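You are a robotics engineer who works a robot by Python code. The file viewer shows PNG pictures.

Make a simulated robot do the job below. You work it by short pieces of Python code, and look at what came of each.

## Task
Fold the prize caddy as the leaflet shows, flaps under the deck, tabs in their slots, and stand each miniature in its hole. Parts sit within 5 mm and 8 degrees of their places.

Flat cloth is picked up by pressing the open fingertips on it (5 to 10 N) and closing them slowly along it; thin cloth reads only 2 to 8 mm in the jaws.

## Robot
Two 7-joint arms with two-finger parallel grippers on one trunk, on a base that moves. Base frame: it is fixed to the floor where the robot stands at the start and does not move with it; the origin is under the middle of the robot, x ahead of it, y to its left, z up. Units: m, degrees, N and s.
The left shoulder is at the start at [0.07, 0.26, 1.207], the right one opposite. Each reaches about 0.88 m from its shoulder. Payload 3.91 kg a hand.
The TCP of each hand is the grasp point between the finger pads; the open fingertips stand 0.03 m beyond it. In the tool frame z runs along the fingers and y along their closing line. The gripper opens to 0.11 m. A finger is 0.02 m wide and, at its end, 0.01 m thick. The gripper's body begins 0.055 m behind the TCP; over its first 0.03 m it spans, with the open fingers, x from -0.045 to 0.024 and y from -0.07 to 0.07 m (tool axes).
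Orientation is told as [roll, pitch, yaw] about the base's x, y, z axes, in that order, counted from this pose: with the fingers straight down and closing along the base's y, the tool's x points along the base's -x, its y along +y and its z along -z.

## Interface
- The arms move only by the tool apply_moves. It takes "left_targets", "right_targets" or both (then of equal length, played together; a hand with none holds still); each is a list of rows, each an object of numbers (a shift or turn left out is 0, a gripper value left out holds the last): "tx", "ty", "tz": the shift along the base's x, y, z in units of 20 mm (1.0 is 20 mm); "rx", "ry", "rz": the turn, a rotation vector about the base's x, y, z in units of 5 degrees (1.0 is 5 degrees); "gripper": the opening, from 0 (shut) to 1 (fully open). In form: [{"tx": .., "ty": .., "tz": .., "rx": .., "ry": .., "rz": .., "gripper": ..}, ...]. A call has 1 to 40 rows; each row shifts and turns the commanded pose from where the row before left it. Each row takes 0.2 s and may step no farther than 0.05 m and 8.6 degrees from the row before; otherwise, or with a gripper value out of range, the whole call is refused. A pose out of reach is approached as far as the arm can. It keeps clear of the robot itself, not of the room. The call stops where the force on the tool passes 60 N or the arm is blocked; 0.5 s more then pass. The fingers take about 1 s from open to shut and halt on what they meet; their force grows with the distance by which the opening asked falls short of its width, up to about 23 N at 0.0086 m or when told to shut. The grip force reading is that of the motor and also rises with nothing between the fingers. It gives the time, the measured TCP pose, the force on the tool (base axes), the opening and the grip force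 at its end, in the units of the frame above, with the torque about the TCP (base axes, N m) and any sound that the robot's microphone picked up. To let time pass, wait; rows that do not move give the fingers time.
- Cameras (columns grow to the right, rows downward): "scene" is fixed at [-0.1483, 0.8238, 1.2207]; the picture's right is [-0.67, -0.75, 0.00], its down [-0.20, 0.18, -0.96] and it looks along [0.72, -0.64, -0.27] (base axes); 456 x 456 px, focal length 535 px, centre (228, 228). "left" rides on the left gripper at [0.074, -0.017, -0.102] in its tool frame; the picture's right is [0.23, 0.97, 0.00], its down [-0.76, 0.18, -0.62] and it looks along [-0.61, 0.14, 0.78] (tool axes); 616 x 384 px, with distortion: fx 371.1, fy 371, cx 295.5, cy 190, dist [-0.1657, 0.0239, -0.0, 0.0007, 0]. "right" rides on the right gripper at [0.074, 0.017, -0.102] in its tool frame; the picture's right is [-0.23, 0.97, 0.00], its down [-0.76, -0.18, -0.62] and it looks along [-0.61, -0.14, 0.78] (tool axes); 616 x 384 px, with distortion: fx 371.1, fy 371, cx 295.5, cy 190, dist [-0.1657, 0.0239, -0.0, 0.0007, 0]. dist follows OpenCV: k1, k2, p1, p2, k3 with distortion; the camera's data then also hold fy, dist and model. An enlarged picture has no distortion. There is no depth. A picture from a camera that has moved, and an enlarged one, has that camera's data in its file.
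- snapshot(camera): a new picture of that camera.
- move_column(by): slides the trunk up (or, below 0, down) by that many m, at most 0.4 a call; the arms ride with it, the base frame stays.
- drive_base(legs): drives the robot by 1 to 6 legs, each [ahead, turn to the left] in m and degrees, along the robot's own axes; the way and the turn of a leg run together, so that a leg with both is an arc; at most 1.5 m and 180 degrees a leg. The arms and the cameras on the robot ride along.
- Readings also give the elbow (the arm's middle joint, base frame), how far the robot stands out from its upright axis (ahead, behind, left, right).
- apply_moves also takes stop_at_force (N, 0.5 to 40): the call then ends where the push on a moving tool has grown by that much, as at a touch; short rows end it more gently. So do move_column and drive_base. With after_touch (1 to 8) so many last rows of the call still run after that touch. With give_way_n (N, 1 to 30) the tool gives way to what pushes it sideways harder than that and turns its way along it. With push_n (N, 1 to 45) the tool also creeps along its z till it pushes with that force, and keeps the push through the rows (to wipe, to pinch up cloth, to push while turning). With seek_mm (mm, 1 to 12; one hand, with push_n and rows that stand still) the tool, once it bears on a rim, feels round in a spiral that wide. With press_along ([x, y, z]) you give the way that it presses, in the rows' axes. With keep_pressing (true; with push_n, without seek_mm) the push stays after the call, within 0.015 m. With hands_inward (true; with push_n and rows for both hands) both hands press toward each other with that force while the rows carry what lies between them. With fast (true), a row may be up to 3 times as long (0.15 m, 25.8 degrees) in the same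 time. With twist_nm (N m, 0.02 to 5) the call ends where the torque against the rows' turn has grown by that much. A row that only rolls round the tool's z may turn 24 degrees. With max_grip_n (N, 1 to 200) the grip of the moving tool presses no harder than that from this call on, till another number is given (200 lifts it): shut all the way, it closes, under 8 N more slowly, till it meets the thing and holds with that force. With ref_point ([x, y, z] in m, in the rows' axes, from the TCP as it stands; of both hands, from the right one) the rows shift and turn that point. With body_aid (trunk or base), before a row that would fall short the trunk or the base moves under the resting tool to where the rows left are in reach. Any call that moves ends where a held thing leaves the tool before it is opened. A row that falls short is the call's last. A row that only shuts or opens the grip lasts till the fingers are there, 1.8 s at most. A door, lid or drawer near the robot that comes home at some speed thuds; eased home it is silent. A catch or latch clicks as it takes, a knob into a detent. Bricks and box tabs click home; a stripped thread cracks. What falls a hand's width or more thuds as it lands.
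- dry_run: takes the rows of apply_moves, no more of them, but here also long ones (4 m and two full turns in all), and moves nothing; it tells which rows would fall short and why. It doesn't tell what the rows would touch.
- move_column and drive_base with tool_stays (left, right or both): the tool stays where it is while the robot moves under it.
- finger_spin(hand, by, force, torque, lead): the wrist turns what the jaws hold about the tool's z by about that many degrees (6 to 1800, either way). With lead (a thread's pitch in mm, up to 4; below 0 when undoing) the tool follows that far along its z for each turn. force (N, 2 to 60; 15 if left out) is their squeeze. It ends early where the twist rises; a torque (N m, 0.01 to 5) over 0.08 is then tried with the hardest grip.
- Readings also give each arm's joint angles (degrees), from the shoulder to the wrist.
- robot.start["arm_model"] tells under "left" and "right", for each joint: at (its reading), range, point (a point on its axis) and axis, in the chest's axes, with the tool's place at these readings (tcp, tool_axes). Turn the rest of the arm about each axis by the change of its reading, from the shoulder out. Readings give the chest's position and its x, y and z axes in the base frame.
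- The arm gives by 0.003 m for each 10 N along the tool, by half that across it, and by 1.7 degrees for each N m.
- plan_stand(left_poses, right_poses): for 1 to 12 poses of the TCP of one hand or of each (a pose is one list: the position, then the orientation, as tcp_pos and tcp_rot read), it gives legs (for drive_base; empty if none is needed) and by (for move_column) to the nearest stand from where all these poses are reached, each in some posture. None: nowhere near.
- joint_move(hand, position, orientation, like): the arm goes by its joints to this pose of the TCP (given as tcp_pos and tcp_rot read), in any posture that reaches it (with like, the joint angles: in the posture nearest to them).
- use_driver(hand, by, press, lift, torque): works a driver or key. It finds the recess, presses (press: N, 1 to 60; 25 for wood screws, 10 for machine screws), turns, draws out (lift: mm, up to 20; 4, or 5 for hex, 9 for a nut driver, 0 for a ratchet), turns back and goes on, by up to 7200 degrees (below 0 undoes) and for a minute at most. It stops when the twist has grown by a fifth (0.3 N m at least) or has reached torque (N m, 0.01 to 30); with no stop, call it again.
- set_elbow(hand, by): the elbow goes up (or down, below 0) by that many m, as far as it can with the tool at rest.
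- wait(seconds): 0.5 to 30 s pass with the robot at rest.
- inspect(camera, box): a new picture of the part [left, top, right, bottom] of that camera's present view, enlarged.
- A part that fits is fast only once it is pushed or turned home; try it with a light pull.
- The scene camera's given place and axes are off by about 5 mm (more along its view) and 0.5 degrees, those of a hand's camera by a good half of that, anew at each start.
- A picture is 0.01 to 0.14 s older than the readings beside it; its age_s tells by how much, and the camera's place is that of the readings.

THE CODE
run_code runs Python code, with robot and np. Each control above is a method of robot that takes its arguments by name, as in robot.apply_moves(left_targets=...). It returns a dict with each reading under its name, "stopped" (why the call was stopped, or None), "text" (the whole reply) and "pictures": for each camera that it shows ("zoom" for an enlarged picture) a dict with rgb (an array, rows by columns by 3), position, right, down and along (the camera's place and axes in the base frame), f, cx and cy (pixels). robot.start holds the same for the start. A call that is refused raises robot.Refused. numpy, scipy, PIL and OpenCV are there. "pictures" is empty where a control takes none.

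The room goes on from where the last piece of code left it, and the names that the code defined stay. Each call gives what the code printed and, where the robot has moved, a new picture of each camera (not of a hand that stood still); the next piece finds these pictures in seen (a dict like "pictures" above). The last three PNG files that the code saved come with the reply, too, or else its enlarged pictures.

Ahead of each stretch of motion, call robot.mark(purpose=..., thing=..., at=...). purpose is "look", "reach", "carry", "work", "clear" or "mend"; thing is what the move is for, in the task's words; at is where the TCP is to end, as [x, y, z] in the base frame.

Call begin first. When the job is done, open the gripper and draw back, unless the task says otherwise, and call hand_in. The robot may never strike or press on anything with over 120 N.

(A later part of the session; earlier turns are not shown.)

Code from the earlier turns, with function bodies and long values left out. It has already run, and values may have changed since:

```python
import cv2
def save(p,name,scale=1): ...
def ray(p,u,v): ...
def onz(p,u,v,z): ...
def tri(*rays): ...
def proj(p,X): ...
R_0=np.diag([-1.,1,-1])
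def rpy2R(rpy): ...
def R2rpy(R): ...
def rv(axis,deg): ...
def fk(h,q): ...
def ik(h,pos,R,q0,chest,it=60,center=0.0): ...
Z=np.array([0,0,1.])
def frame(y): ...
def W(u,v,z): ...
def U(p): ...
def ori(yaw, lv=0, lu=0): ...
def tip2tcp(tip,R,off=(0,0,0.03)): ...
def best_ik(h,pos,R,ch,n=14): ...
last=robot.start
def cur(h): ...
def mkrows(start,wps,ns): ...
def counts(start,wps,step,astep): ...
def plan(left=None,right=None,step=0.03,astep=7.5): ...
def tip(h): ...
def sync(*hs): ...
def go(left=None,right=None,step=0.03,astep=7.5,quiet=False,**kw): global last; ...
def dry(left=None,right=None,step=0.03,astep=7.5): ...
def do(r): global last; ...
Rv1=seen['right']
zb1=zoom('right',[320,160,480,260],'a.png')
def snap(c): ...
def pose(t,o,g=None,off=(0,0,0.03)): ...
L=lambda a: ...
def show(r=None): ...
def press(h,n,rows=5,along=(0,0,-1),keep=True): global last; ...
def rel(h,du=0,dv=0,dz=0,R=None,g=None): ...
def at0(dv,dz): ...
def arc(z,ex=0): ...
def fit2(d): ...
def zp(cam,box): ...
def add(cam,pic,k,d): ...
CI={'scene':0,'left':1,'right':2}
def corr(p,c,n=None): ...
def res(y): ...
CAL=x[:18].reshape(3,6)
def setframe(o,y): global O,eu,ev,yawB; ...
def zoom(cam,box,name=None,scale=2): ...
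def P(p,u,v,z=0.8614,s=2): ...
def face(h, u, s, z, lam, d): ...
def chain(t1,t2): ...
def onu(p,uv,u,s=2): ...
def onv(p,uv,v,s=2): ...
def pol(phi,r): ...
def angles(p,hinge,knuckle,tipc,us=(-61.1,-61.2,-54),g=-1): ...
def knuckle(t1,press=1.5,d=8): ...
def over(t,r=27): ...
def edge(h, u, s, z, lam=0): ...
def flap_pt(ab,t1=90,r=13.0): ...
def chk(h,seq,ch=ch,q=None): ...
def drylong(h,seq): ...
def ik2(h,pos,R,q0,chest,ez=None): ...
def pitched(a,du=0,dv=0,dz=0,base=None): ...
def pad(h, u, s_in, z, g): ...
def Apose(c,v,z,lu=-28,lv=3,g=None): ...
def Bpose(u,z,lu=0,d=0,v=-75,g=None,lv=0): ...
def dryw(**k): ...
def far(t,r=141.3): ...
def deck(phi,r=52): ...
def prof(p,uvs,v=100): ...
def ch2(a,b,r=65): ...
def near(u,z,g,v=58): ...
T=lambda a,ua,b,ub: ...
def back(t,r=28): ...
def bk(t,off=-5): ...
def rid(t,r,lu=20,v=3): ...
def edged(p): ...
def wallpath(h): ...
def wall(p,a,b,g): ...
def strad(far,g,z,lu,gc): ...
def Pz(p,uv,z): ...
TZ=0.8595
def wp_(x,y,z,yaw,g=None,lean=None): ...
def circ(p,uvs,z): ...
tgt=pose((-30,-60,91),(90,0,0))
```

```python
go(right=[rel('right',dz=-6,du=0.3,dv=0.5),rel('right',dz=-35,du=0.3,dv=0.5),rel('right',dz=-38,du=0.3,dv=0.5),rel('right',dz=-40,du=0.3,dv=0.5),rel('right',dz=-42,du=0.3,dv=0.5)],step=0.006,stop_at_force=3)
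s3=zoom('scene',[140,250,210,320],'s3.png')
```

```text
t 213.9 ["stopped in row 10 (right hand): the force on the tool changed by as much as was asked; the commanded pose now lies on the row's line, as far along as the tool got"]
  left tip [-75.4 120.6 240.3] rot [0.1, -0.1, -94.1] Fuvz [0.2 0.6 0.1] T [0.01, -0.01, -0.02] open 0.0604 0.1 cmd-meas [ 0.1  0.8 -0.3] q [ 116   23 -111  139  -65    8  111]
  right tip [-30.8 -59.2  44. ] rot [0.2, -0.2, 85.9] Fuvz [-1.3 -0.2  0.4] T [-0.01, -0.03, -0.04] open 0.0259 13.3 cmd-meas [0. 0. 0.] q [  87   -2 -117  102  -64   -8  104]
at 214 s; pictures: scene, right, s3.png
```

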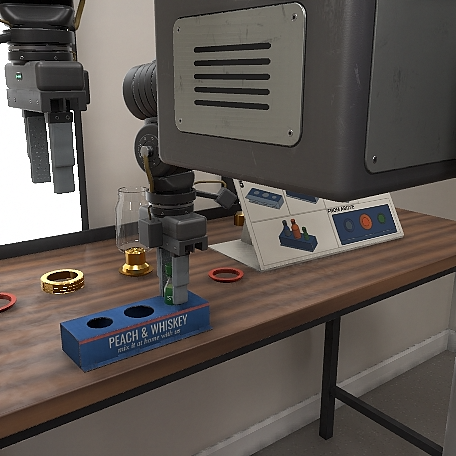

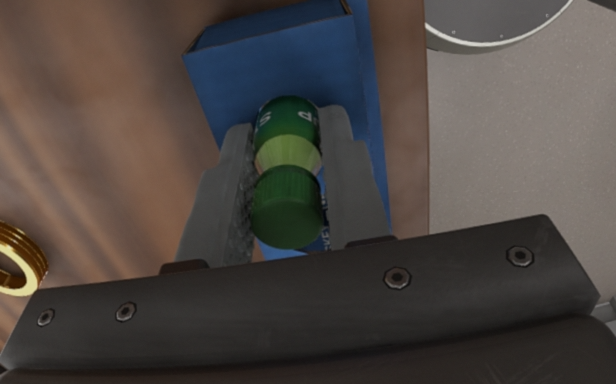

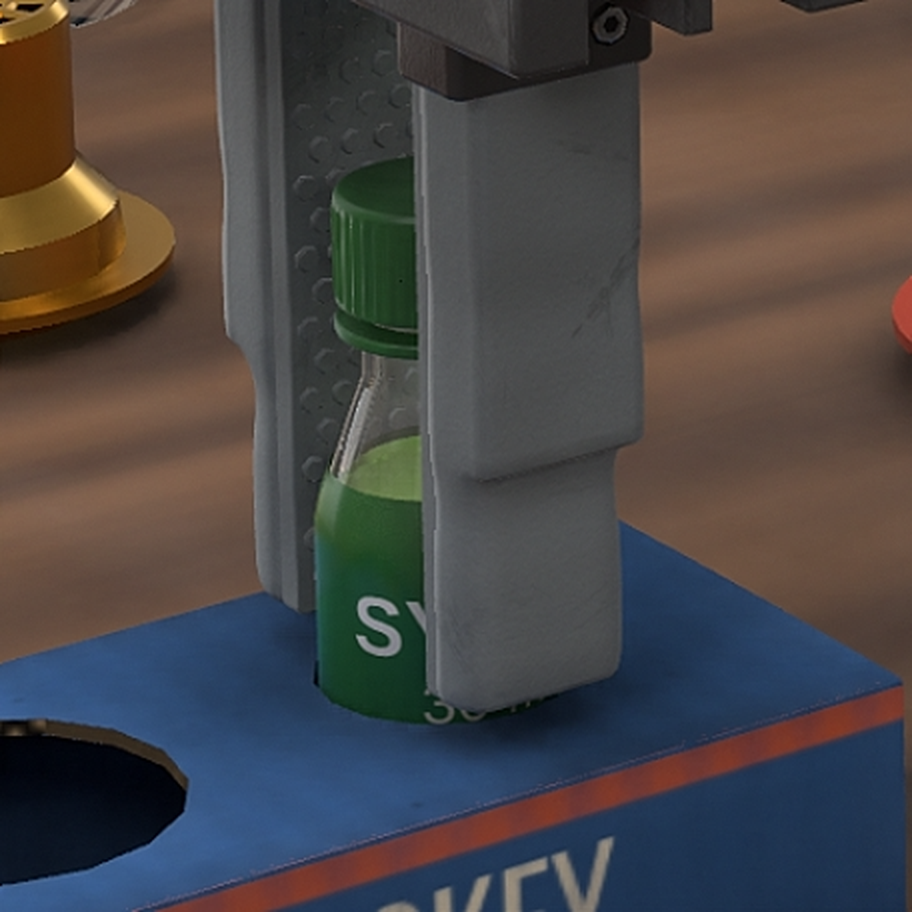

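```python
w=wp_(0.42,0.27,TZ+0.24,88)
robot.mark(purpose='clear',thing='syrup miniature',at=L(w[0]))
go(right=[rel('right',g=0.55),rel('right',dz=8,g=0.55),rel('right',dz=75,g=0.55),w],step=0.035,max_grip_n=200)
s3=zoom('scene',[55,240,220,380],'s3.png')
s0=corr(robot.start['pictures']['scene'],CAL[CI['scene']])
im=cv2.resize(s0['rgb'],None,fx=2,fy=2,interpolation=cv2.INTER_CUBIC)
zb=corr(zb1,CAL[CI['right']]); rv1=corr(Rv1,CAL[CI['right']])
print('black thing',[onz(zb,a/2,b/2,TZ) for a,b in [(92,448),(157,438),(112,665)]])
print('table end',[onz(rv1,a/2,b/2,TZ) for a,b in [(637,0),(660,230),(690,490)]])
print('room corner',[onz(rv1,a/2,b/2,0) for a,b in [(235,268),(655,200),(180,140),(112,0)]])
print('orange',circ(zb,[(735,275),(770,225),(830,208),(890,225)],1),'amber',circ(zb,[(535,565),(560,530),(600,520),(650,535)],1))
for X in [(0.8,-0.56,0.86),(0.8,-0.56,1.0),(0.8,-0.56,1.15),(0.8,-0.56,1.3)]:
    q=proj(s0,np.array(X))[0]*2; cv2.circle(im,(int(q[0]),int(q[1])),5,(255,0,0),1)
save(im,'s0.png')
```

```text
t 216.9 []
  left tip [-75.8 121.  239.1] rot [0.1, -0.1, -94.1] Fuvz [0.1 1.  0.4] T [0.02, -0.01, 0.0] open 0.0604 0.1 cmd-meas [0.6 0.4 0.9] q [ 116   23 -111  139  -65    8  111]
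  right tip [ -52.2 -187.   241.2] rot [-0.1, 0.1, 87.8] Fuvz [-0.2  0.2 -0.4] T [-0.02, -0.01, -0.03] open 0.0608 0.1 cmd-meas [ 0.7 -0.7 -1.2] q [ 114   20 -107  135  -68   10  113]
black thing [array([ 0.7408, -0.5523,  0.8595]), array([ 0.741 , -0.5363,  0.8595]), array([ 0.8191, -0.5597,  0.8595])]
table end [array([ 0.3753, -0.5084,  0.8595]), array([ 0.5354, -0.5224,  0.8595]), array([ 0.8115, -0.5395,  0.8595])]
room corner [array([ 0.8558, -1.4328,  0.    ]), array([ 0.9147, -0.5313,  0.    ]), array([ 0.5621, -1.4056,  0.    ]), array([ 0.2747, -1.4061,  0.    ])]
orange (array([ 0.7217, -0.3791,  0.8605]), np.float64(37.97502974433882)) amber (array([ 0.8072, -0.4339,  0.8605]), np.float64(30.53420156284555))
at 217 s; pictures: scene, right, s3.png, s0.png
```

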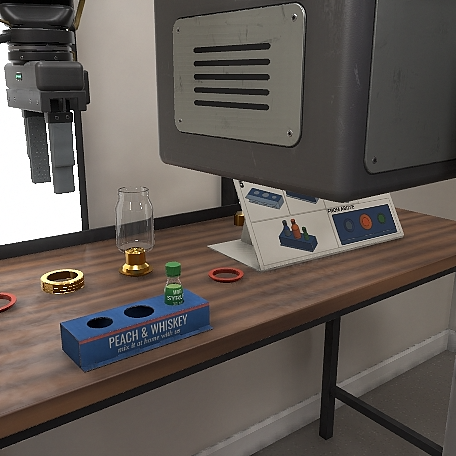

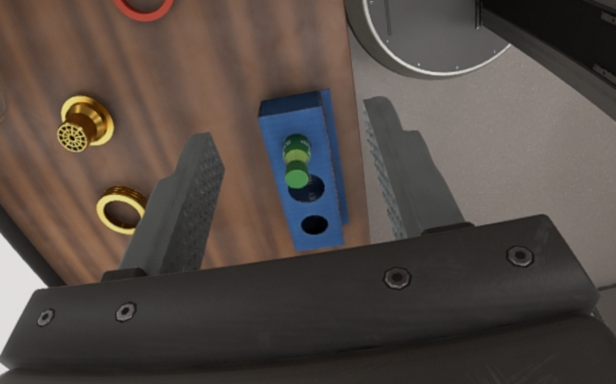

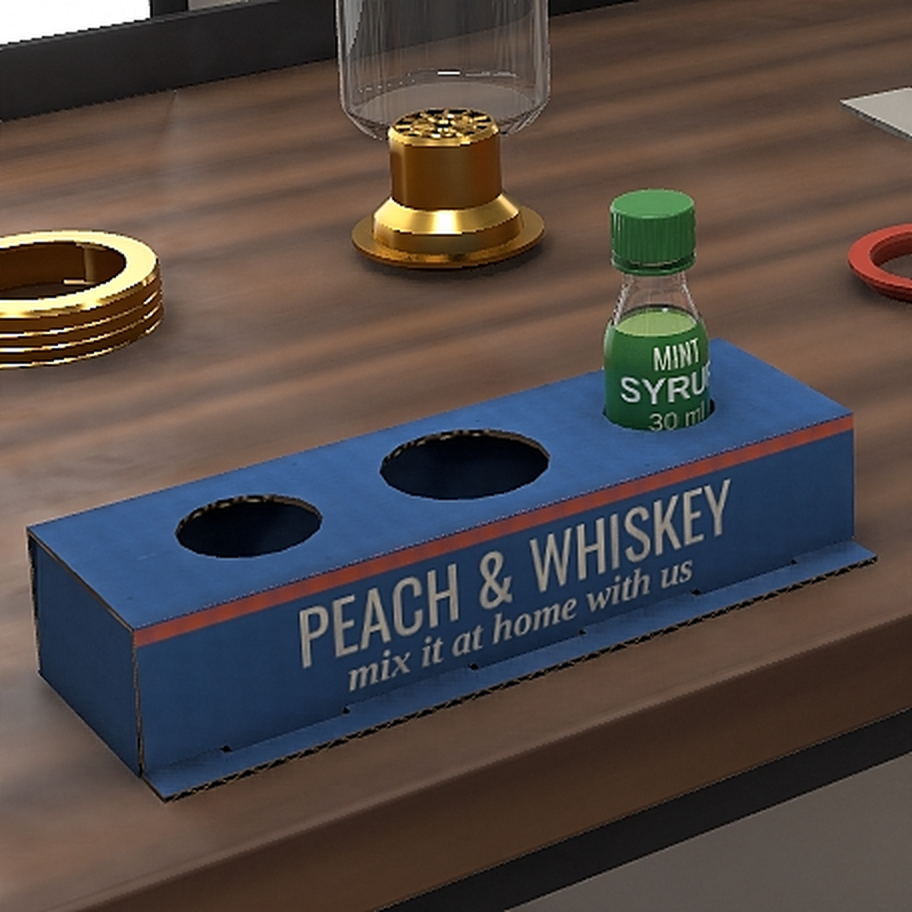

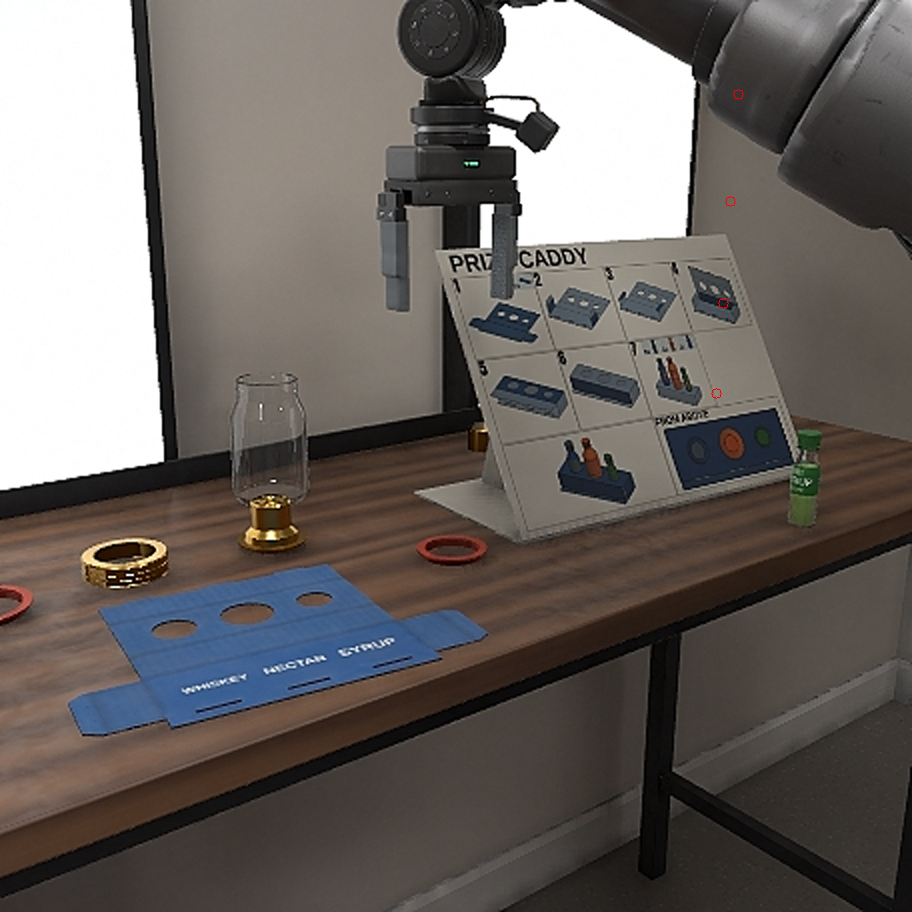

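```python
print(last['chest position'],last['robot x, y, heading'],last['stands out'],last['left_elbow'],last['right_elbow'])
A=np.array([0.807,-0.434]); N=np.array([0.722,-0.379])
def ikpath(h,chest,p0,y0,pts,n=12):
    q=np.array(last[h+'_joint angles'],float)
    for p1,y1 in pts:
        for k in range(1,n+1):
            p=p0+(np.array(p1)-p0)*k/n; y=y0+(y1-y0)*k/n
            w=wp_(*p,y); q,e,el,mg=ik(h,w[0],w[1],q,chest,center=0.1)
        print('  ',h,np.round(p1,3),y1,np.round(q),round(e,4),np.round(el,3),round(mg))
        p0,y0=np.array(p1),y1
b0=np.array(last['robot x, y, heading'][:2]); h0=last['robot x, y, heading'][2]
for dist in (0.70,0.80):
    b=b0+dist*np.array([np.cos(np.radians(-94)),np.sin(np.radians(-94))]); print(dist,b)
    for h,hd,B,yw in (('left',-94,A,-94),('left',-94,A,-50),('right',86,N,86)):
        p0=np.r_[b,0]+rv(Z,hd-h0)@(tip(h)-np.r_[b0,0]); y0=last[h+'_tcp_rot'][2]+hd-h0
        ikpath(h,(np.r_[b,1.336],hd),p0,y0,[((*B,TZ+0.2),yw),((*B,TZ+0.06),yw)])
```

```text
[0.0485, 0.4261, 1.3384] [0.0428, 0.4258, -2.1] [0.483, 0.284, 0.462, 0.437] [0.4591, 0.7929, 1.4879] [0.4399, 0.0507, 1.4775]
0.7 [-0.006  -0.2725]
   left [ 0.807 -0.434  1.06 ] -94 [ 27. 116. -79.  77. -46.  33.  67.] 0.0 [ 0.605 -0.327  1.463] 31
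   left [ 0.807 -0.434  0.92 ] -94 [ 19. 102. -90.  70. -21.  30.  79.] 0.0 [ 0.626 -0.371  1.38 ] 45
   left [ 0.807 -0.434  1.06 ] -50 [ 31. 115. -78.  76. -51.  31. 108.] 0.0 [ 0.607 -0.321  1.455] 32
   left [ 0.807 -0.434  0.92 ] -50 [  38.  102. -100.   69.  -32.   28.  116.] 0.0 [ 0.627 -0.354  1.369] 45
   right [ 0.722 -0.379  1.06 ] 86 [  37.  134. -108.   99.  -27.   26.   64.] 0.0 [ 0.539 -0.395  1.523] 13
   right [ 0.722 -0.379  0.92 ] 86 [  61.  122. -128.   90.  -27.   15.   61.] 0.0 [ 0.579 -0.411  1.407] 19
0.8 [-0.013  -0.3723]
   left [ 0.807 -0.434  1.06 ] -94 [ 41. 122. -96.  76. -45.  34.  57.] 0.0 [ 0.588 -0.368  1.463] 25
   left [ 0.807 -0.434  0.92 ] -94 [  43.  106. -123.   70.  -13.   31.   74.] 0.0 [ 0.616 -0.419  1.383] 24
   left [ 0.807 -0.434  1.06 ] -50 [ 44. 122. -96.  75. -48.  33.  99.] 0.0 [ 0.588 -0.363  1.458] 25
   left [ 0.807 -0.434  0.92 ] -50 [  67.  110. -126.   67.  -37.   27.  101.] 0.0 [ 0.612 -0.38   1.36 ] 21
   right [ 0.722 -0.379  1.06 ] 86 [ 42. 129. -90. 101. -45.  20.  71.] 0.0 [ 0.554 -0.485  1.496] 18
   right [ 0.722 -0.379  0.92 ] 86 [  19.  110. -103.   95.   -7.   14.   84.] 0.0 [ 0.613 -0.386  1.431] 37
at 217 s; pictures: none, as the robot has not moved
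```

```python
robot.mark(purpose='reach',thing='whiskey miniature',at=[0.807,-0.434,0.945])
r=do(robot.drive_base(legs=[[0,-91.9],[0.74,0]]))
print(tip('left'),tip('right'))
wl=[wp_(0.45,-0.62,TZ+0.24,-150),wp_(0.70,-0.47,TZ+0.22,-105),wp_(0.79,-0.44,TZ+0.19,-94),wp_(*A,TZ+0.06,-94)]
dry(left=wl,step=0.04)
```

```text
t 225.1 []
  left tip [ -291.9 -1179.3   240.1] rot [0.2, -0.2, 172.5] Fuvz [1.5 0.6 1. ] T [0.02, 0.0, 0.0] open 0.0604 0.0 cmd-meas [-0. -0.  0.] q [ 116   23 -111  139  -65    8  111]
  right tip [ -600.5 -1184.8   242.1] rot [-0.1, 0.1, -5.5] Fuvz [-0.2  0.2 -0.1] T [-0.05, -0.04, -0.02] open 0.0608 0.2 cmd-meas [ 0.  0. -0.] q [ 114   20 -107  134  -68   10  113]
[-0.0266, -0.3232, -95.6] [-0.0258, -0.3204, 1.3392] [0.481, 0.284, 0.461, 0.438]
[ 0.1045 -0.7004  1.0996] [-0.2037 -0.6822  1.1016]
24 rows: left hand would fall short: row 2, 3, 4, 5, 6, 7, 8, 9, 10, 11, 12, 13, 14, 15, 16, 17, 18, 19, 20 (row 2: joint 3, 4 at its end (1 is at the shoulder); short by 0.02 m and 3.0 degrees; another posture of the arm reaches the last pose; with body_aid the robot looks for a place from which the rows are in reach)
at 225 s; pictures: scene, right, left
```

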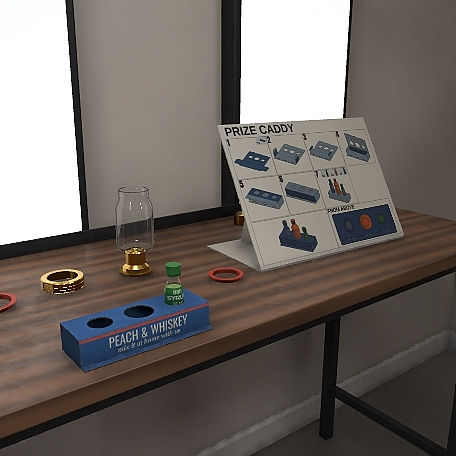

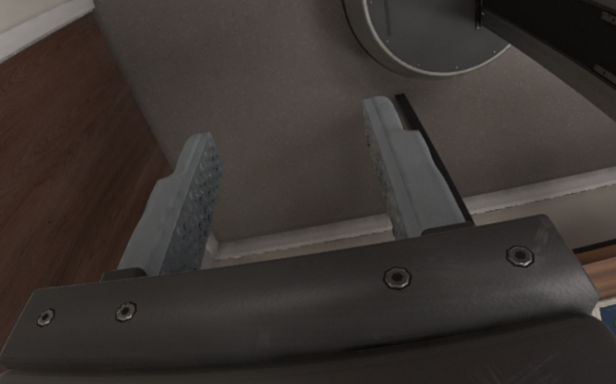

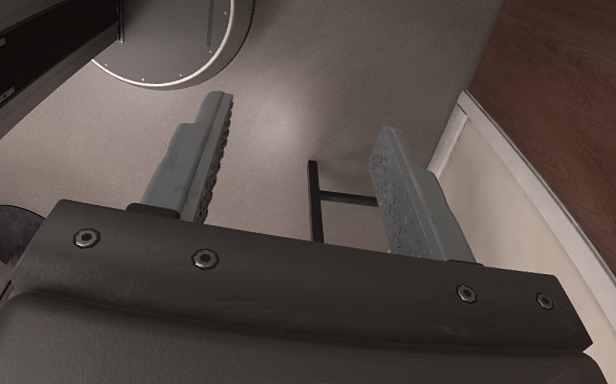

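```python
lp=corr(snap('left'),CAL[CI['left']]); print('leg',onz(lp,312,162,0),'wall',onz(lp,462,92,0),onz(lp,505,0,0))
wl=[wp_(0.26,-0.80,TZ+0.225,-168),wp_(0.48,-0.76,TZ+0.22,-142),wp_(0.67,-0.60,TZ+0.215,-115),wp_(0.77,-0.47,TZ+0.205,-98),wp_(*A,TZ+0.15,-94),wp_(*A,TZ+0.06,-94)]
dry(left=wl,step=0.042)
```

```text
leg [-0.6634 -0.8426  0.    ] wall [-0.299  -1.3558  0.    ] [ 0.045  -1.3995  0.    ]
26 rows: left hand would fall short: row 12, 13, 14, 15, 16, 17, 18, 19, 20, 21, 22, 23 (row 12: joint 3, 5 at its end (1 is at the shoulder); short by 0.016 m and 2.0 degrees; another posture of the arm reaches the last pose; with body_aid the robot looks for a place from which the rows are in reach)
at 225 s; pictures: scene
```

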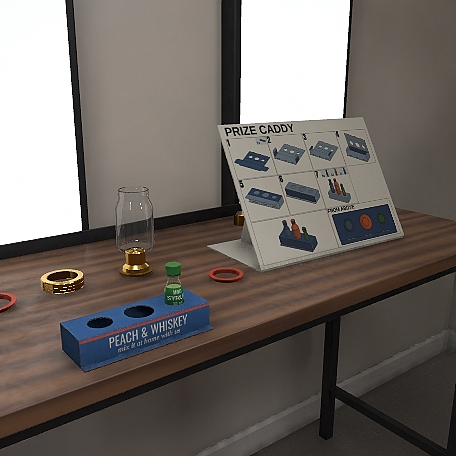

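```python
S=np.array([0.225,-0.418])
def arc(spec): return [wp_(*(S+r*np.array([np.cos(np.radians(a)),np.sin(np.radians(a))])),TZ+z,y) for r,a,z,y in spec]
for spec in ([(0.42,-90,0.19,-165),(0.52,-60,0.18,-140),(0.55,-30,0.18,-115),(0.56,-8,0.18,-98)],
             [(0.48,-90,0.17,-165),(0.57,-60,0.17,-140),(0.58,-30,0.17,-115),(0.57,-8,0.17,-98)],
             [(0.42,-90,0.19,-150),(0.52,-60,0.18,-115),(0.55,-30,0.18,-85),(0.56,-8,0.18,-70)]):
    wl=arc(spec)+[wp_(*A,TZ+0.14,spec[-1][3]),wp_(*A,TZ+0.06,spec[-1][3])]
    dry(left=wl,step=0.045)
ch2_=(np.array(last['chest position']),last['robot x, y, heading'][2])
q0=np.array(last['left_joint angles'],float)
w=wp_(0.78,-0.455,TZ+0.19,-90)
for qi in ([60,110,-110,80,-55,25,70],[90,100,-130,80,-70,20,80],[30,116,-80,77,-46,33,67]):
    q,e,el,mg=ik('left',w[0],w[1],qi,ch2_,center=0.05); print(np.round(q),e,el,mg)
    print([np.round(rv(Z,ch2_[1])@fk('left',q0+(q-q0)*t)[0]+ch2_[0],2).tolist() for t in np.linspace(0,1,7)])
```

```text
27 rows: left hand would fall short: row 17, 18, 19, 20, 21, 22, 23, 24, 25 (row 17: joint 3, 5 at its end (1 is at the shoulder); short by 0.021 m and 2.0 degrees; another posture of the arm reaches the last pose; with body_aid the robot looks for a place from which the rows are in reach)
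29 rows: left hand would fall short: row 21, 22, 23, 24, 25, 26, 27 (row 21: joint 3, 5 at its end (1 is at the shoulder); short by 0.02 m and 1.0 degrees; another posture of the arm reaches the last pose; with body_aid the robot looks for a place from which the rows are in reach)
28 rows: left hand would fall short: row 18, 19, 20, 21, 22, 23, 24, 25, 26 (row 18: joint 3, 5 at its end (1 is at the shoulder); short by 0.02 m and 2.0 degrees; another posture of the arm reaches the last pose; with body_aid the robot looks for a place from which the rows are in reach)
[ 48. 118. -89.  76. -57.  26.  62.] 1.4280948363680003e-16 [ 0.5848 -0.3382  1.4386] 26.79501124387857
[[0.11, -0.7, 1.13], [0.13, -0.74, 1.1], [0.2, -0.77, 1.06], [0.32, -0.77, 1.0], [0.48, -0.71, 0.97], [0.64, -0.6, 0.98], [0.78, -0.46, 1.08]]
[ 58. 117. -89.  74. -67.  21.  57.] 2.1457937971344062e-16 [ 0.5876 -0.3267  1.4165] 17.352040256579485
[[0.11, -0.7, 1.13], [0.13, -0.75, 1.11], [0.21, -0.79, 1.07], [0.34, -0.79, 1.02], [0.49, -0.73, 0.99], [0.65, -0.61, 1.0], [0.78, -0.46, 1.08]]
[ 35. 119. -90.  79. -43.  31.  70.] 1.7192491421995809e-16 [ 0.5804 -0.3597  1.4652] 28.28751155386672
[[0.11, -0.7, 1.13], [0.12, -0.72, 1.09], [0.18, -0.74, 1.04], [0.3, -0.74, 0.98], [0.45, -0.68, 0.94], [0.63, -0.58, 0.96], [0.78, -0.46, 1.08]]
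at 225 s; pictures: scene
```

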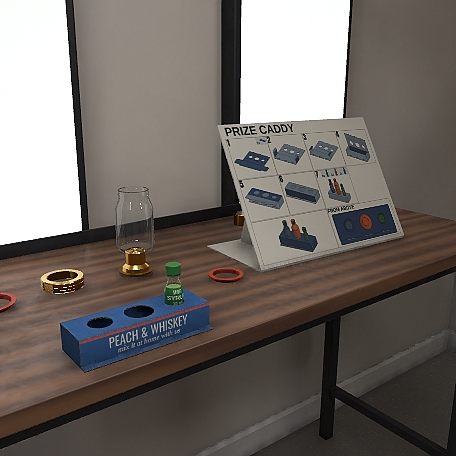

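```python
b=np.array(last['robot x, y, heading'][:2]); dh=28
def pre(x,y,z,yaw):
    p=b+(rv(Z,-dh)@np.r_[np.array([x,y])-b,0])[:2]; return wp_(*p,z,yaw-dh)
print(b+(rv(Z,dh)@np.r_[tip('left')[:2]-b,0])[:2])
for pts in ([(0.55,-0.62,TZ+0.2,-125),(0.775,-0.47,TZ+0.18,-94),(*A,TZ+0.14,-90),(*A,TZ+0.055,-90)],):
    dry(left=[pre(*p) for p in pts],step=0.045)
    dry(left=[pre(*p) for p in pts]+[pre(*A,TZ+0.12,-90),pre(0.72,-0.50,TZ+0.2,-98),pre(0.45,-0.58,TZ+0.2,-135)],step=0.047)
```

```text
[ 0.2662 -0.5947]
18 rows: every row is in reach
28 rows: every row is in reach
at 225 s; pictures: scene
```

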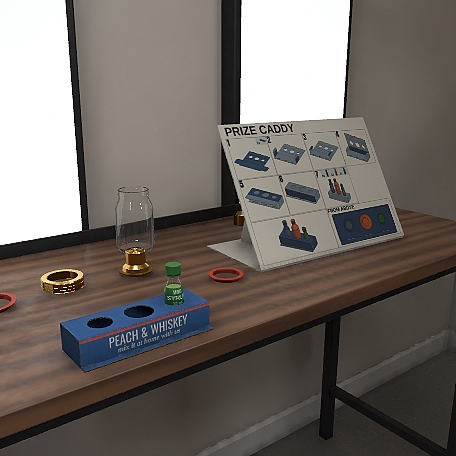

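```python
r=do(robot.drive_base(legs=[[0,28]]))
wl=[wp_(0.55,-0.62,TZ+0.22,-125),wp_(0.735,-0.485,TZ+0.20,-98)]
go(left=wl,step=0.04)
print(tip('left'),last['left_elbow'])
la=corr(snap('left'),CAL[CI['left']]); save(la,'la.png',2)
```

```text
t 227.1 []
  left tip [ -140.7 -1066.2   239.3] rot [0.1, 0.0, -160.2] Fuvz [1.2 0.2 0.5] T [0.0, 0.0, 0.0] open 0.0604 0.1 cmd-meas [0. 0. 0.] q [ 116   23 -111  139  -65    8  111]
  right tip [ -411.  -1214.3   239.4] rot [0.0, 0.0, 21.7] Fuvz [-1.2 -0.3 -0.2] T [-0.02, -0.01, 0.04] open 0.0608 0.0 cmd-meas [ 0.  0. -0.] q [ 113   20 -107  134  -68   10  113]
[-0.0274, -0.3213, -68.3] [-0.0274, -0.3222, 1.3387] [0.483, 0.284, 0.46, 0.439]
t 230.4 []
  left tip [ 321.7 -916.8  202. ] rot [-0.2, -0.5, -98.0] Fuvz [ 0.2 -0.3  0.1] T [0.0, 0.01, 0.03] open 0.0604 0.0 cmd-meas [-1.5  0.3 -2. ] q [ 122   72 -134   79  -78   12   65]
  right tip [ -410.  -1212.5   240.3] rot [0.0, 0.1, 21.7] Fuvz [-0.4 -0.4  0.3] T [0.01, 0.02, -0.01] open 0.0608 0.0 cmd-meas [-1.1 -1.9 -0.9] q [ 113   20 -107  134  -68   10  113]
[ 0.7364 -0.4856  1.0615] [0.6167, -0.2812, 1.3951]
at 230 s; pictures: scene, right, left, la.png
```

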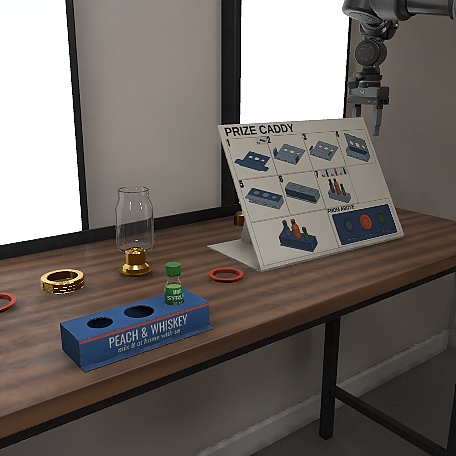

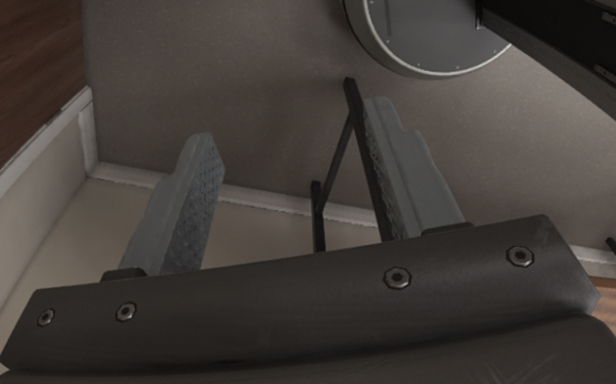

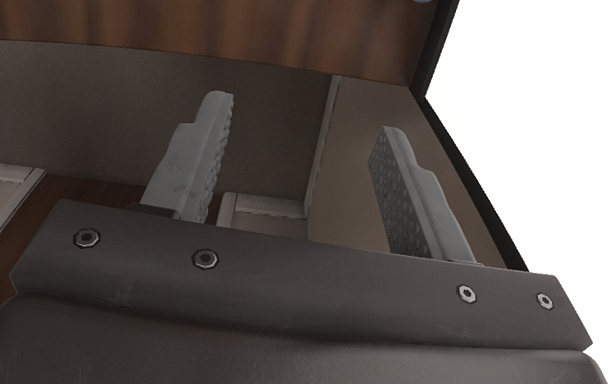

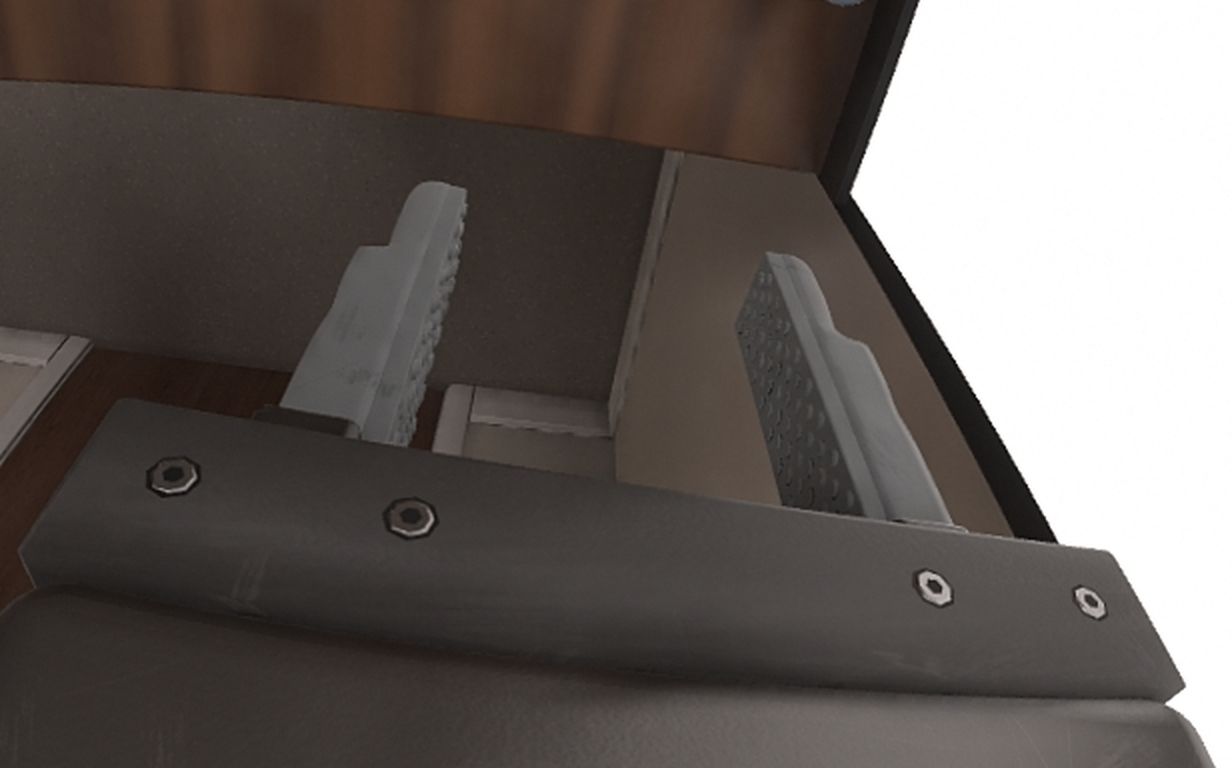

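```python
print('table back',onz(la,815/2,173/2,TZ),onz(la,878/2,0,TZ))
print('frame top at z .9',onz(la,850/2,193/2,0.9),onz(la,917/2,0,0.9))
print('wall foot',onz(la,665/2,152/2,0),onz(la,607/2,400/2,0))
for z in (0.96,0.97,0.98): print('cap edge',onz(la,843/2,6/2,z))
print(la['position'])
```

```text
table back [ 0.847  -0.5433  0.8595] [ 0.8555 -0.4596  0.8595]
frame top at z .9 [ 0.8504 -0.5346  0.9   ] [ 0.8554 -0.4511  0.9   ]
wall foot [ 0.8898 -0.8744  0.    ] [ 0.8457 -1.4298  0.    ]
cap edge [ 0.8065 -0.4481  0.96  ]
cap edge [ 0.8031 -0.4465  0.97  ]
cap edge [ 0.7997 -0.4449  0.98  ]
[ 0.7268 -0.41    1.1951]
at 230 s; pictures: none, as the robot has not moved
```

```python
sz=zoom('scene',[300,10,420,130],'sz.png')
def vline(*rs):
    return tri(*[(np.r_[o[:2],0],np.r_[d[:2],0]/np.linalg.norm(d[:2])) for o,d in rs],(np.array([0.,0,0]),np.array([0,0,1.]))) if False else None
def x2(r1,r2):
    (o1,d1),(o2,d2)=r1,r2; t=np.linalg.solve(np.c_[d1[:2],-d2[:2]],(o2-o1)[:2]); return o1+d1*t[0],o2+d2*t[1]
print(x2(ray(s0,689/2,200/2),ray(la,852/2,195/2)))
print(x2(ray(s0,689/2,200/2),ray(la,1058/2,540/2)))
print('rail foot',[onz(s0,a/2,b/2,TZ) for a,b in [(0,515),(230,478),(465,430)]])
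```

```text
(array([ 0.8704, -0.5543,  1.1503]), array([ 0.8704, -0.5543,  0.8556]))
(array([ 0.8706, -0.5546,  1.1503]), array([ 0.8706, -0.5546,  1.0742]))
rail foot [array([0.942 , 0.48  , 0.8595]), array([0.9019, 0.2362, 0.8595]), array([ 0.8896, -0.1147,  0.8595])]
at 230 s; pictures: sz.png
```

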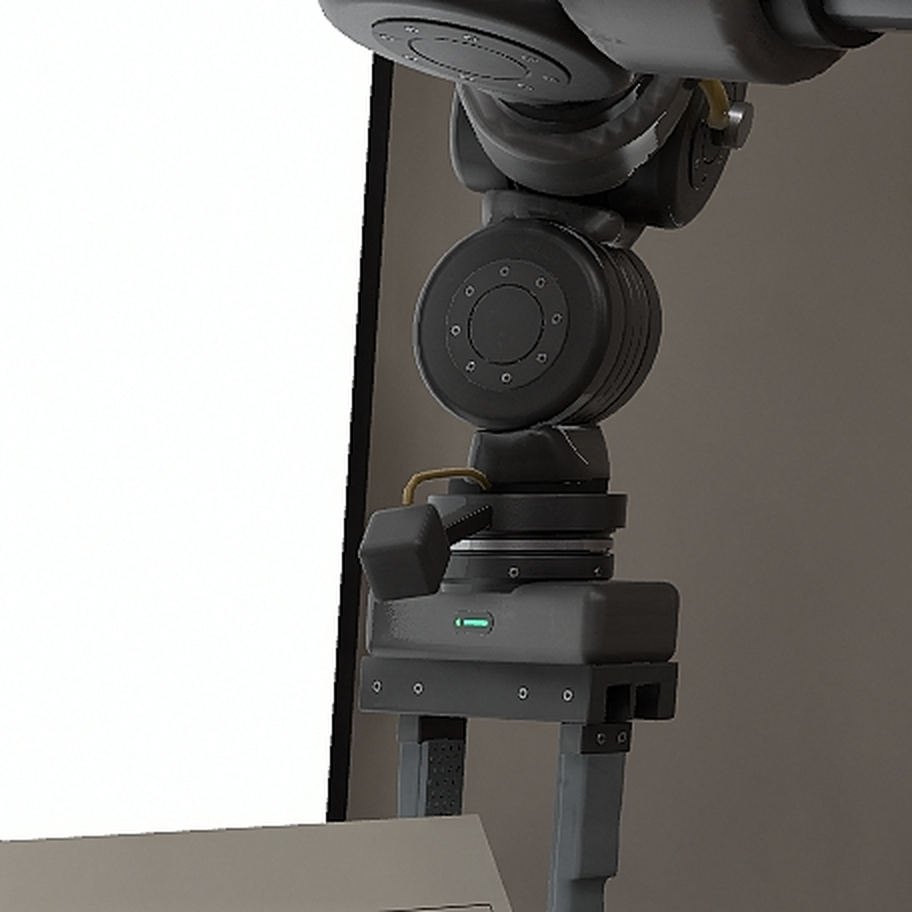

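```python
def Rl(yaw,lean): return rv(Z,yaw)@rv([0,1,0],-lean)@R_0   # top of the hand leans to the camera's side
def tcpw(x,y,z,yaw,lean,g=None):
    return (np.array([x,y,z]),Rl(yaw,lean)) if g is None else (np.array([x,y,z]),Rl(yaw,lean),g)
print(Rl(0,15)[:,2])
for yw in (-14,-24):
    wl=[tcpw(0.74,-0.44,TZ+0.215,yw,15,0.5),tcpw(0.795,-0.434,TZ+0.16,yw,15),tcpw(0.80,-0.434,TZ+0.085,yw,15)]
    dry(left=wl,step=0.03)
    q=np.array(last['left_joint angles'],float)
    for w in wl:
        q,e,el,mg=ik('left',w[0],w[1],q,(np.array(last['chest position']),last['robot x, y, heading'][2]),center=0.05); print(np.round(q),round(e,4),el,mg)
```

```text
[ 0.2588  0.     -0.9659]
18 rows: every row is in reach
[ 110.   86. -113.   96.  -80.  -13.  153.] 0.0 [ 0.6102 -0.1995  1.3466] 3.677186047924721
[  92.   83. -106.   80.  -67.   -9.  141.] 0.0 [ 0.6148 -0.2212  1.3341] 17.39625282887654
[  73.   79. -100.   74.  -54.   -7.  140.] 0.0 [ 0.6166 -0.2428  1.3054] 30.15672635569021
17 rows: every row is in reach
[ 110.   88. -112.   97.  -79.  -11.  142.] 0.0 [ 0.6077 -0.1897  1.3431] 5.410174197190116
[  92.   84. -106.   80.  -65.   -7.  130.] 0.0 [ 0.6132 -0.2129  1.3338] 19.482049727361428
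[  74.   80. -101.   74.  -51.   -5.  130.] 0.0 [ 0.6158 -0.2358  1.3077] 32.93166004693547
at 230 s; pictures: scene
```

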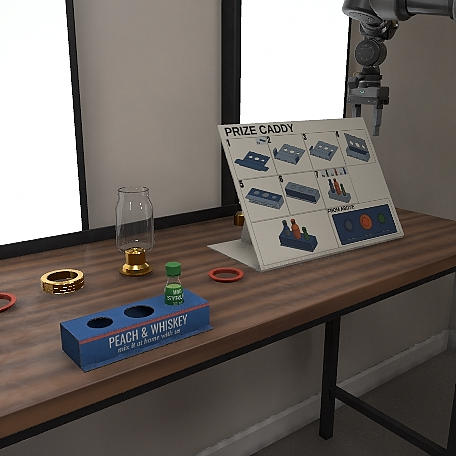

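```python
go(left=[tcpw(0.745,-0.44,TZ+0.215,-14,15,0.5)],step=0.03,astep=8.4)
print(tip('left'),last['left_elbow'])
la=corr(snap('left'),CAL[CI['left']]); save(la,'la.png',2)
lb=zoom('left',[220,0,520,187],'lb.png')
```

```text
t 233.0 []
  left tip [ 334.6 -872.4  186.1] rot [0.0, -15.2, -14.2] Fuvz [ 0.3  0.5 -0.7] T [0.01, -0.01, -0.01] open 0.0544 0.1 cmd-meas [-0.   0.4 -0.1] q [ 118   86 -122   96  -79  -12  152]
  right tip [ -410.4 -1212.7   240.2] rot [0.0, 0.1, 21.7] Fuvz [0.7 0.1 0. ] T [0.01, 0.02, -0.01] open 0.0608 0.1 cmd-meas [-0.7 -1.7 -0.8] q [ 113   20 -107  134  -68   10  113]
[ 0.7526 -0.4423  1.0456] [0.6114, -0.2009, 1.3492]
at 233 s; pictures: scene, left, la.png, lb.png
```

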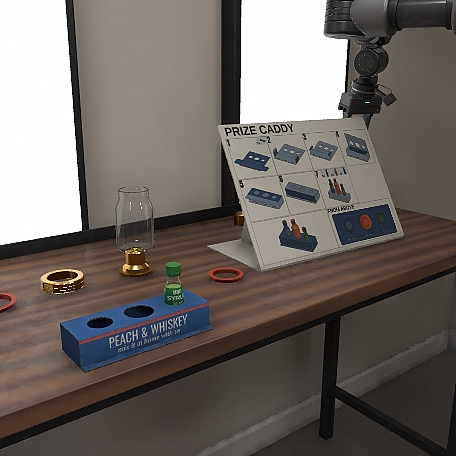

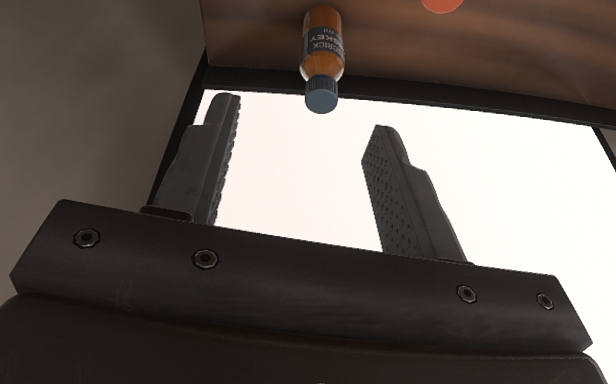

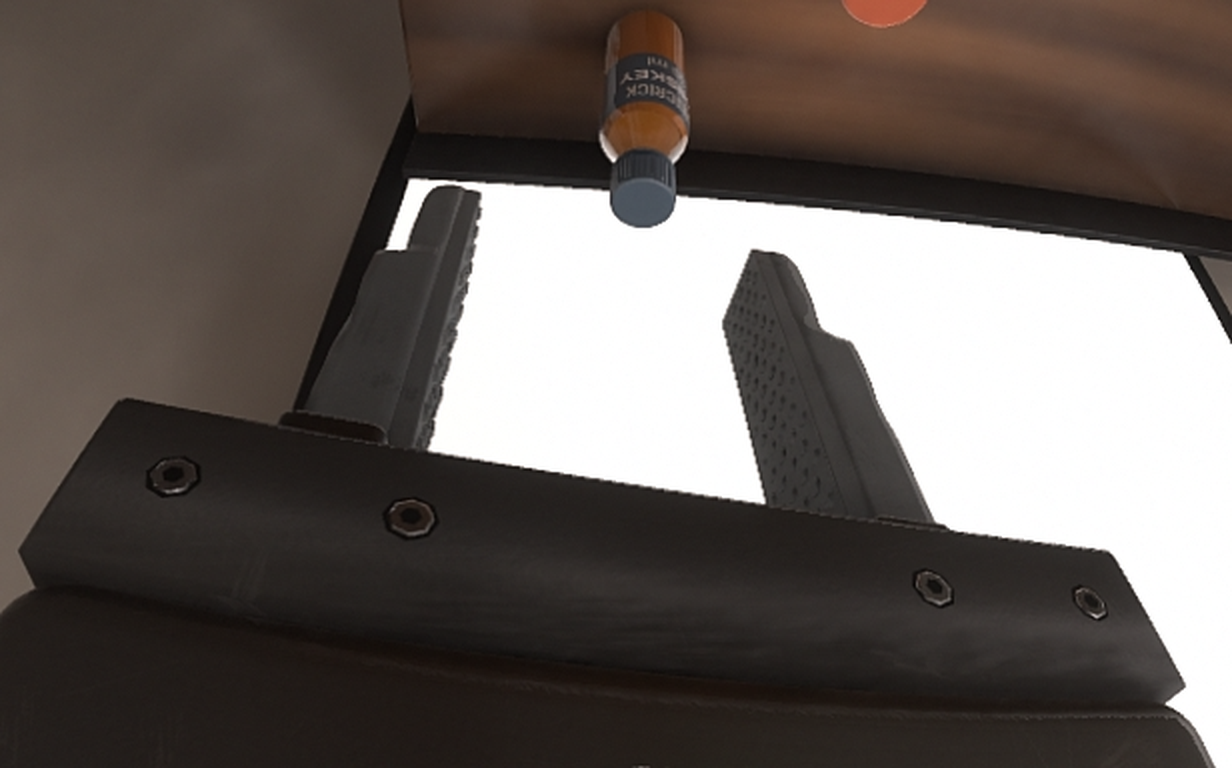

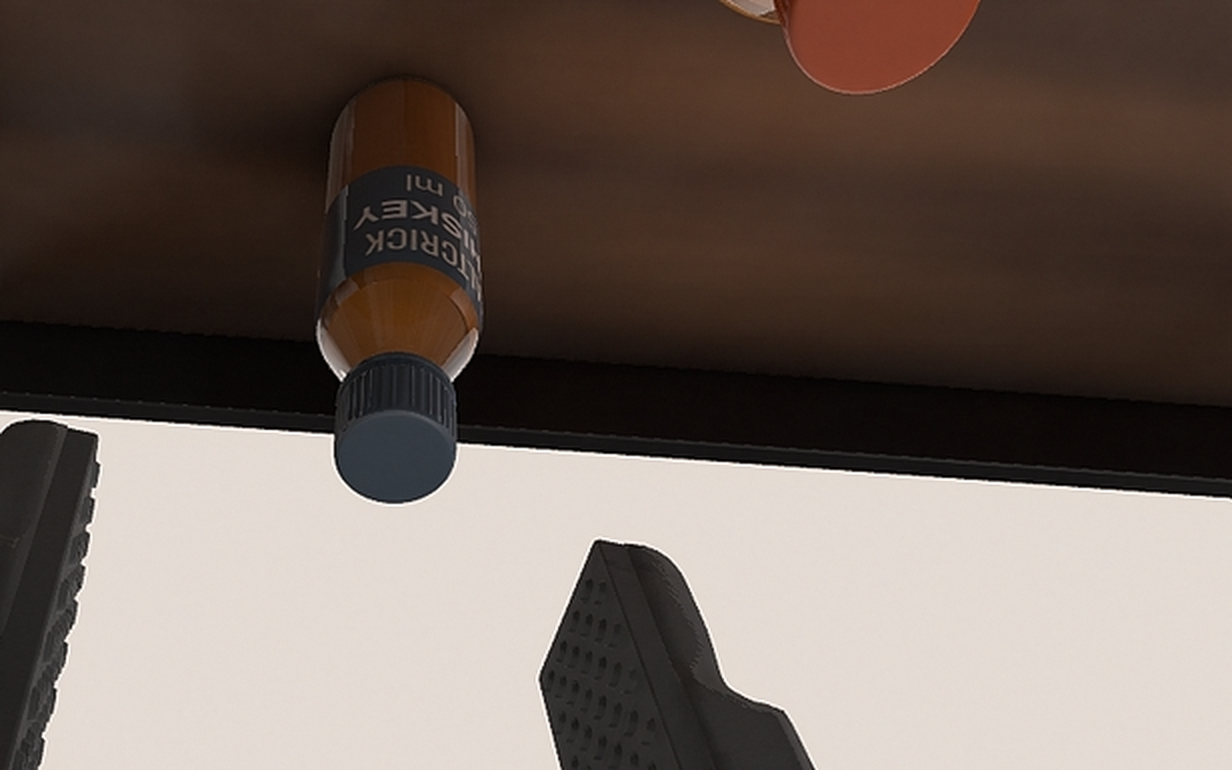

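```python
cb,db=circ(lb,[(331,135),(345,103),(375,81),(402,76),(435,83),(462,106),(474,135)],1.5); print('base',cb,db)
def height(p,uv,c):
    o,d=ray(p,uv[0]/2,uv[1]/2); t=((c[:2]-o[:2])@d[:2])/(d[:2]@d[:2]); x=o+d*t; return round((x[2]-TZ)*1000,1),np.round((x[:2]-c[:2])*1000,1)
print('top',height(lb,(395,455),cb),'shoulder',height(lb,(400,320),cb))
h=height(lb,(395,455),cb)[0]
print(circ(lb,[(335,450),(456,450),(395,409),(395,503)],h))
for z in (130,140,150): print(z,circ(lb,[(785,30),(810,75),(860,94),(920,75),(965,28),(978,0)],z))
print('rail',P(lb,500,355,TZ),P(lb,100,325,TZ))
```

```text
base [ 0.8045 -0.4349  0.861 ] 32.547011327468155
top (np.float64(106.1), array([-0. ,  0.1])) shoulder (np.float64(65.7), array([-0. ,  0.5]))
(array([ 0.805 , -0.4348,  0.9656]), np.float64(21.628617057154184))
130 (array([ 0.7175, -0.3811,  0.9895]), np.float64(21.20867358671689))
140 (array([ 0.7131, -0.3844,  0.9995]), np.float64(19.9404402321927))
150 (array([ 0.7088, -0.3877,  1.0095]), np.float64(18.672206877807508))
rail [ 0.8599 -0.4077  0.8595] [ 0.8521 -0.5108  0.8595]
at 233 s; pictures: none, as the robot has not moved
```

```python
A=np.array([0.8042,-0.4348]); fw=np.array([np.cos(np.radians(-14)),np.sin(np.radians(-14))])
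wl=[tcpw(*(A-0.021*fw),TZ+0.15,-14,15,0.48),tcpw(*(A-0.0046*fw),TZ+0.077,-14,15)]
go(left=wl,step=0.025)
print(tip('left'),cur('left')[0],wl[-1][0],last['left_elbow'])
lb=zoom('left',[170,30,470,250],'lb.png')
```

```text
t 235.0 []
  left tip [ 388.2 -860.2   48.3] rot [-0.1, -15.2, -14.2] Fuvz [ 0.8 -0.8 -0.7] T [0.0, -0.01, 0.0] open 0.0544 0.1 cmd-meas [ 0.4 -1.4 -0.3] q [  88   78 -122   75  -47   -4  144]
  right tip [ -411.4 -1213.3   240.7] rot [-0.1, 0.1, 21.7] Fuvz [0.6 0.6 0.5] T [0.01, 0.0, 0.0] open 0.0608 0.0 cmd-meas [ 0.4 -1.1 -1.3] q [ 114   20 -107  134  -68   10  113]
[ 0.807  -0.4343  0.9078] [ 0.7994 -0.4323  0.9368] [ 0.7997 -0.4337  0.9365] [0.619, -0.2521, 1.3193]
at 235 s; pictures: scene, left, lb.png
```

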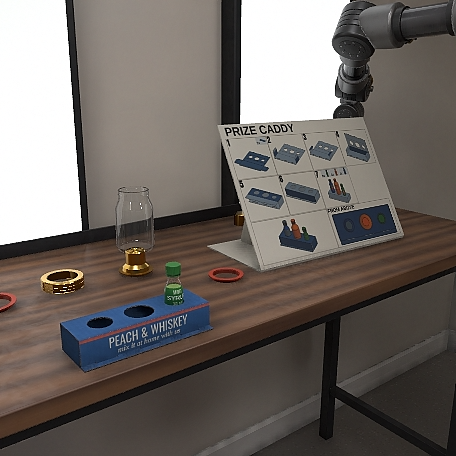

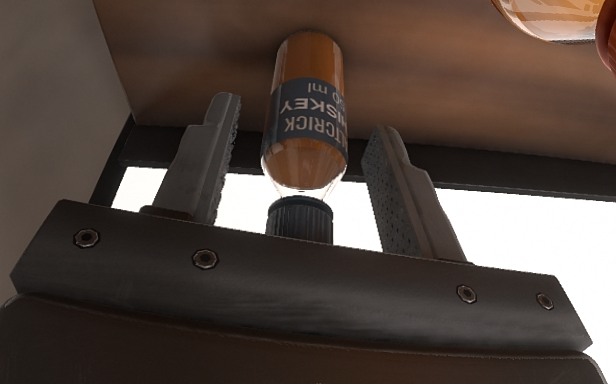

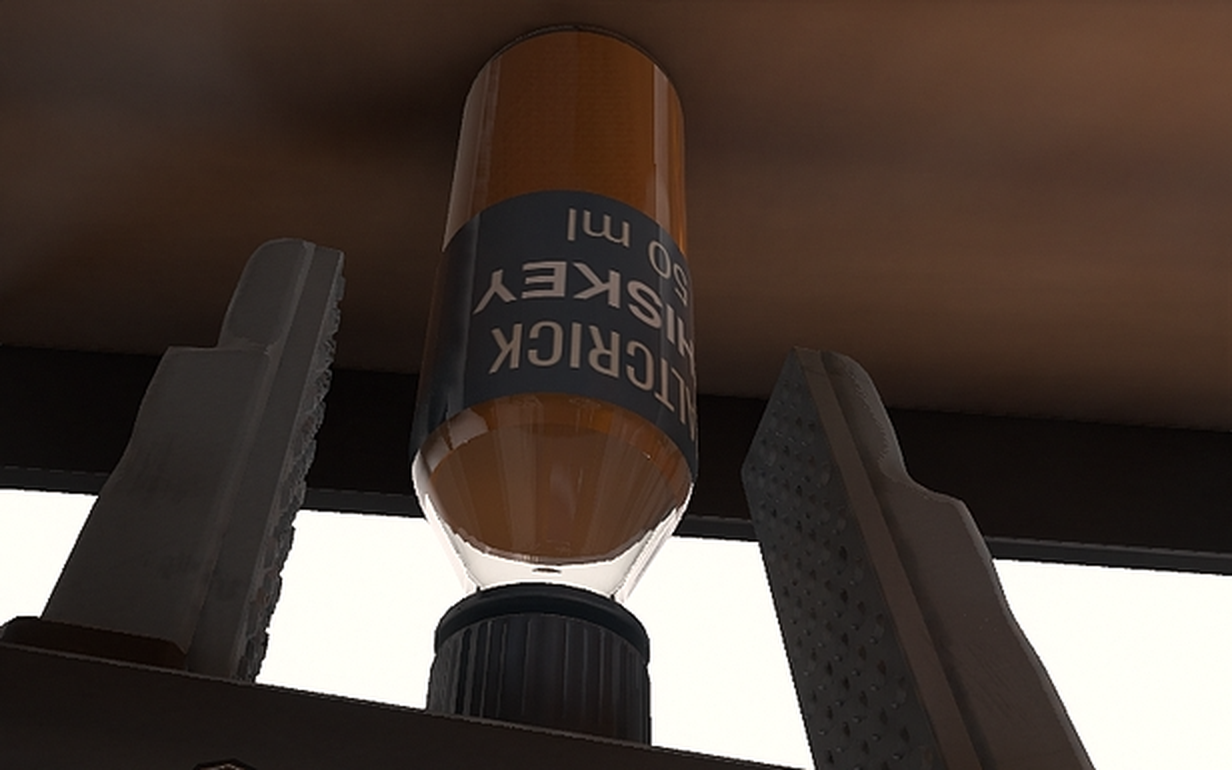

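```python
cb,db=circ(lb,[(463,110),(480,68),(520,36),(575,25),(630,37),(670,70),(685,110)],1.5); print('base',cb,db,(cb[:2]-cur('left')[0][:2])@np.c_[fw,[-fw[1],fw[0]]])
go(left=[rel('left',g=0.0)]*3,max_grip_n=18)
zW=(cur('left')[0][2]-TZ)*1000; print('tcp over base',zW)
```

```text
base [ 0.8056 -0.4352  0.861 ] 32.95832244932295 [ 0.0067 -0.0013]
t 237.3 ['left_mean force: [0.01, -0.18, 0.42]', 'right_mean force: [-0.27, 0.02, -0.11]']
  left tip [ 387.9 -861.4   47. ] rot [-0.1, -15.2, -14.2] Fuvz [-0.2  0.1  1. ] T [-0.01, -0.03, -0.04] open 0.0305 16.2 cmd-meas [ 0.7 -0.1  1. ] q [  87   78 -122   74  -47   -4  144]
  right tip [ -411.4 -1213.6   240.6] rot [0.0, 0.1, 21.7] Fuvz [-0.6  0.4 -0.2] T [0.02, 0.0, -0.02] open 0.0608 0.0 cmd-meas [ 0.4 -0.8 -1.2] q [ 114   20 -107  134  -68   10  113]
tcp over base 75.99999999999996
at 237 s; pictures: scene, left
```

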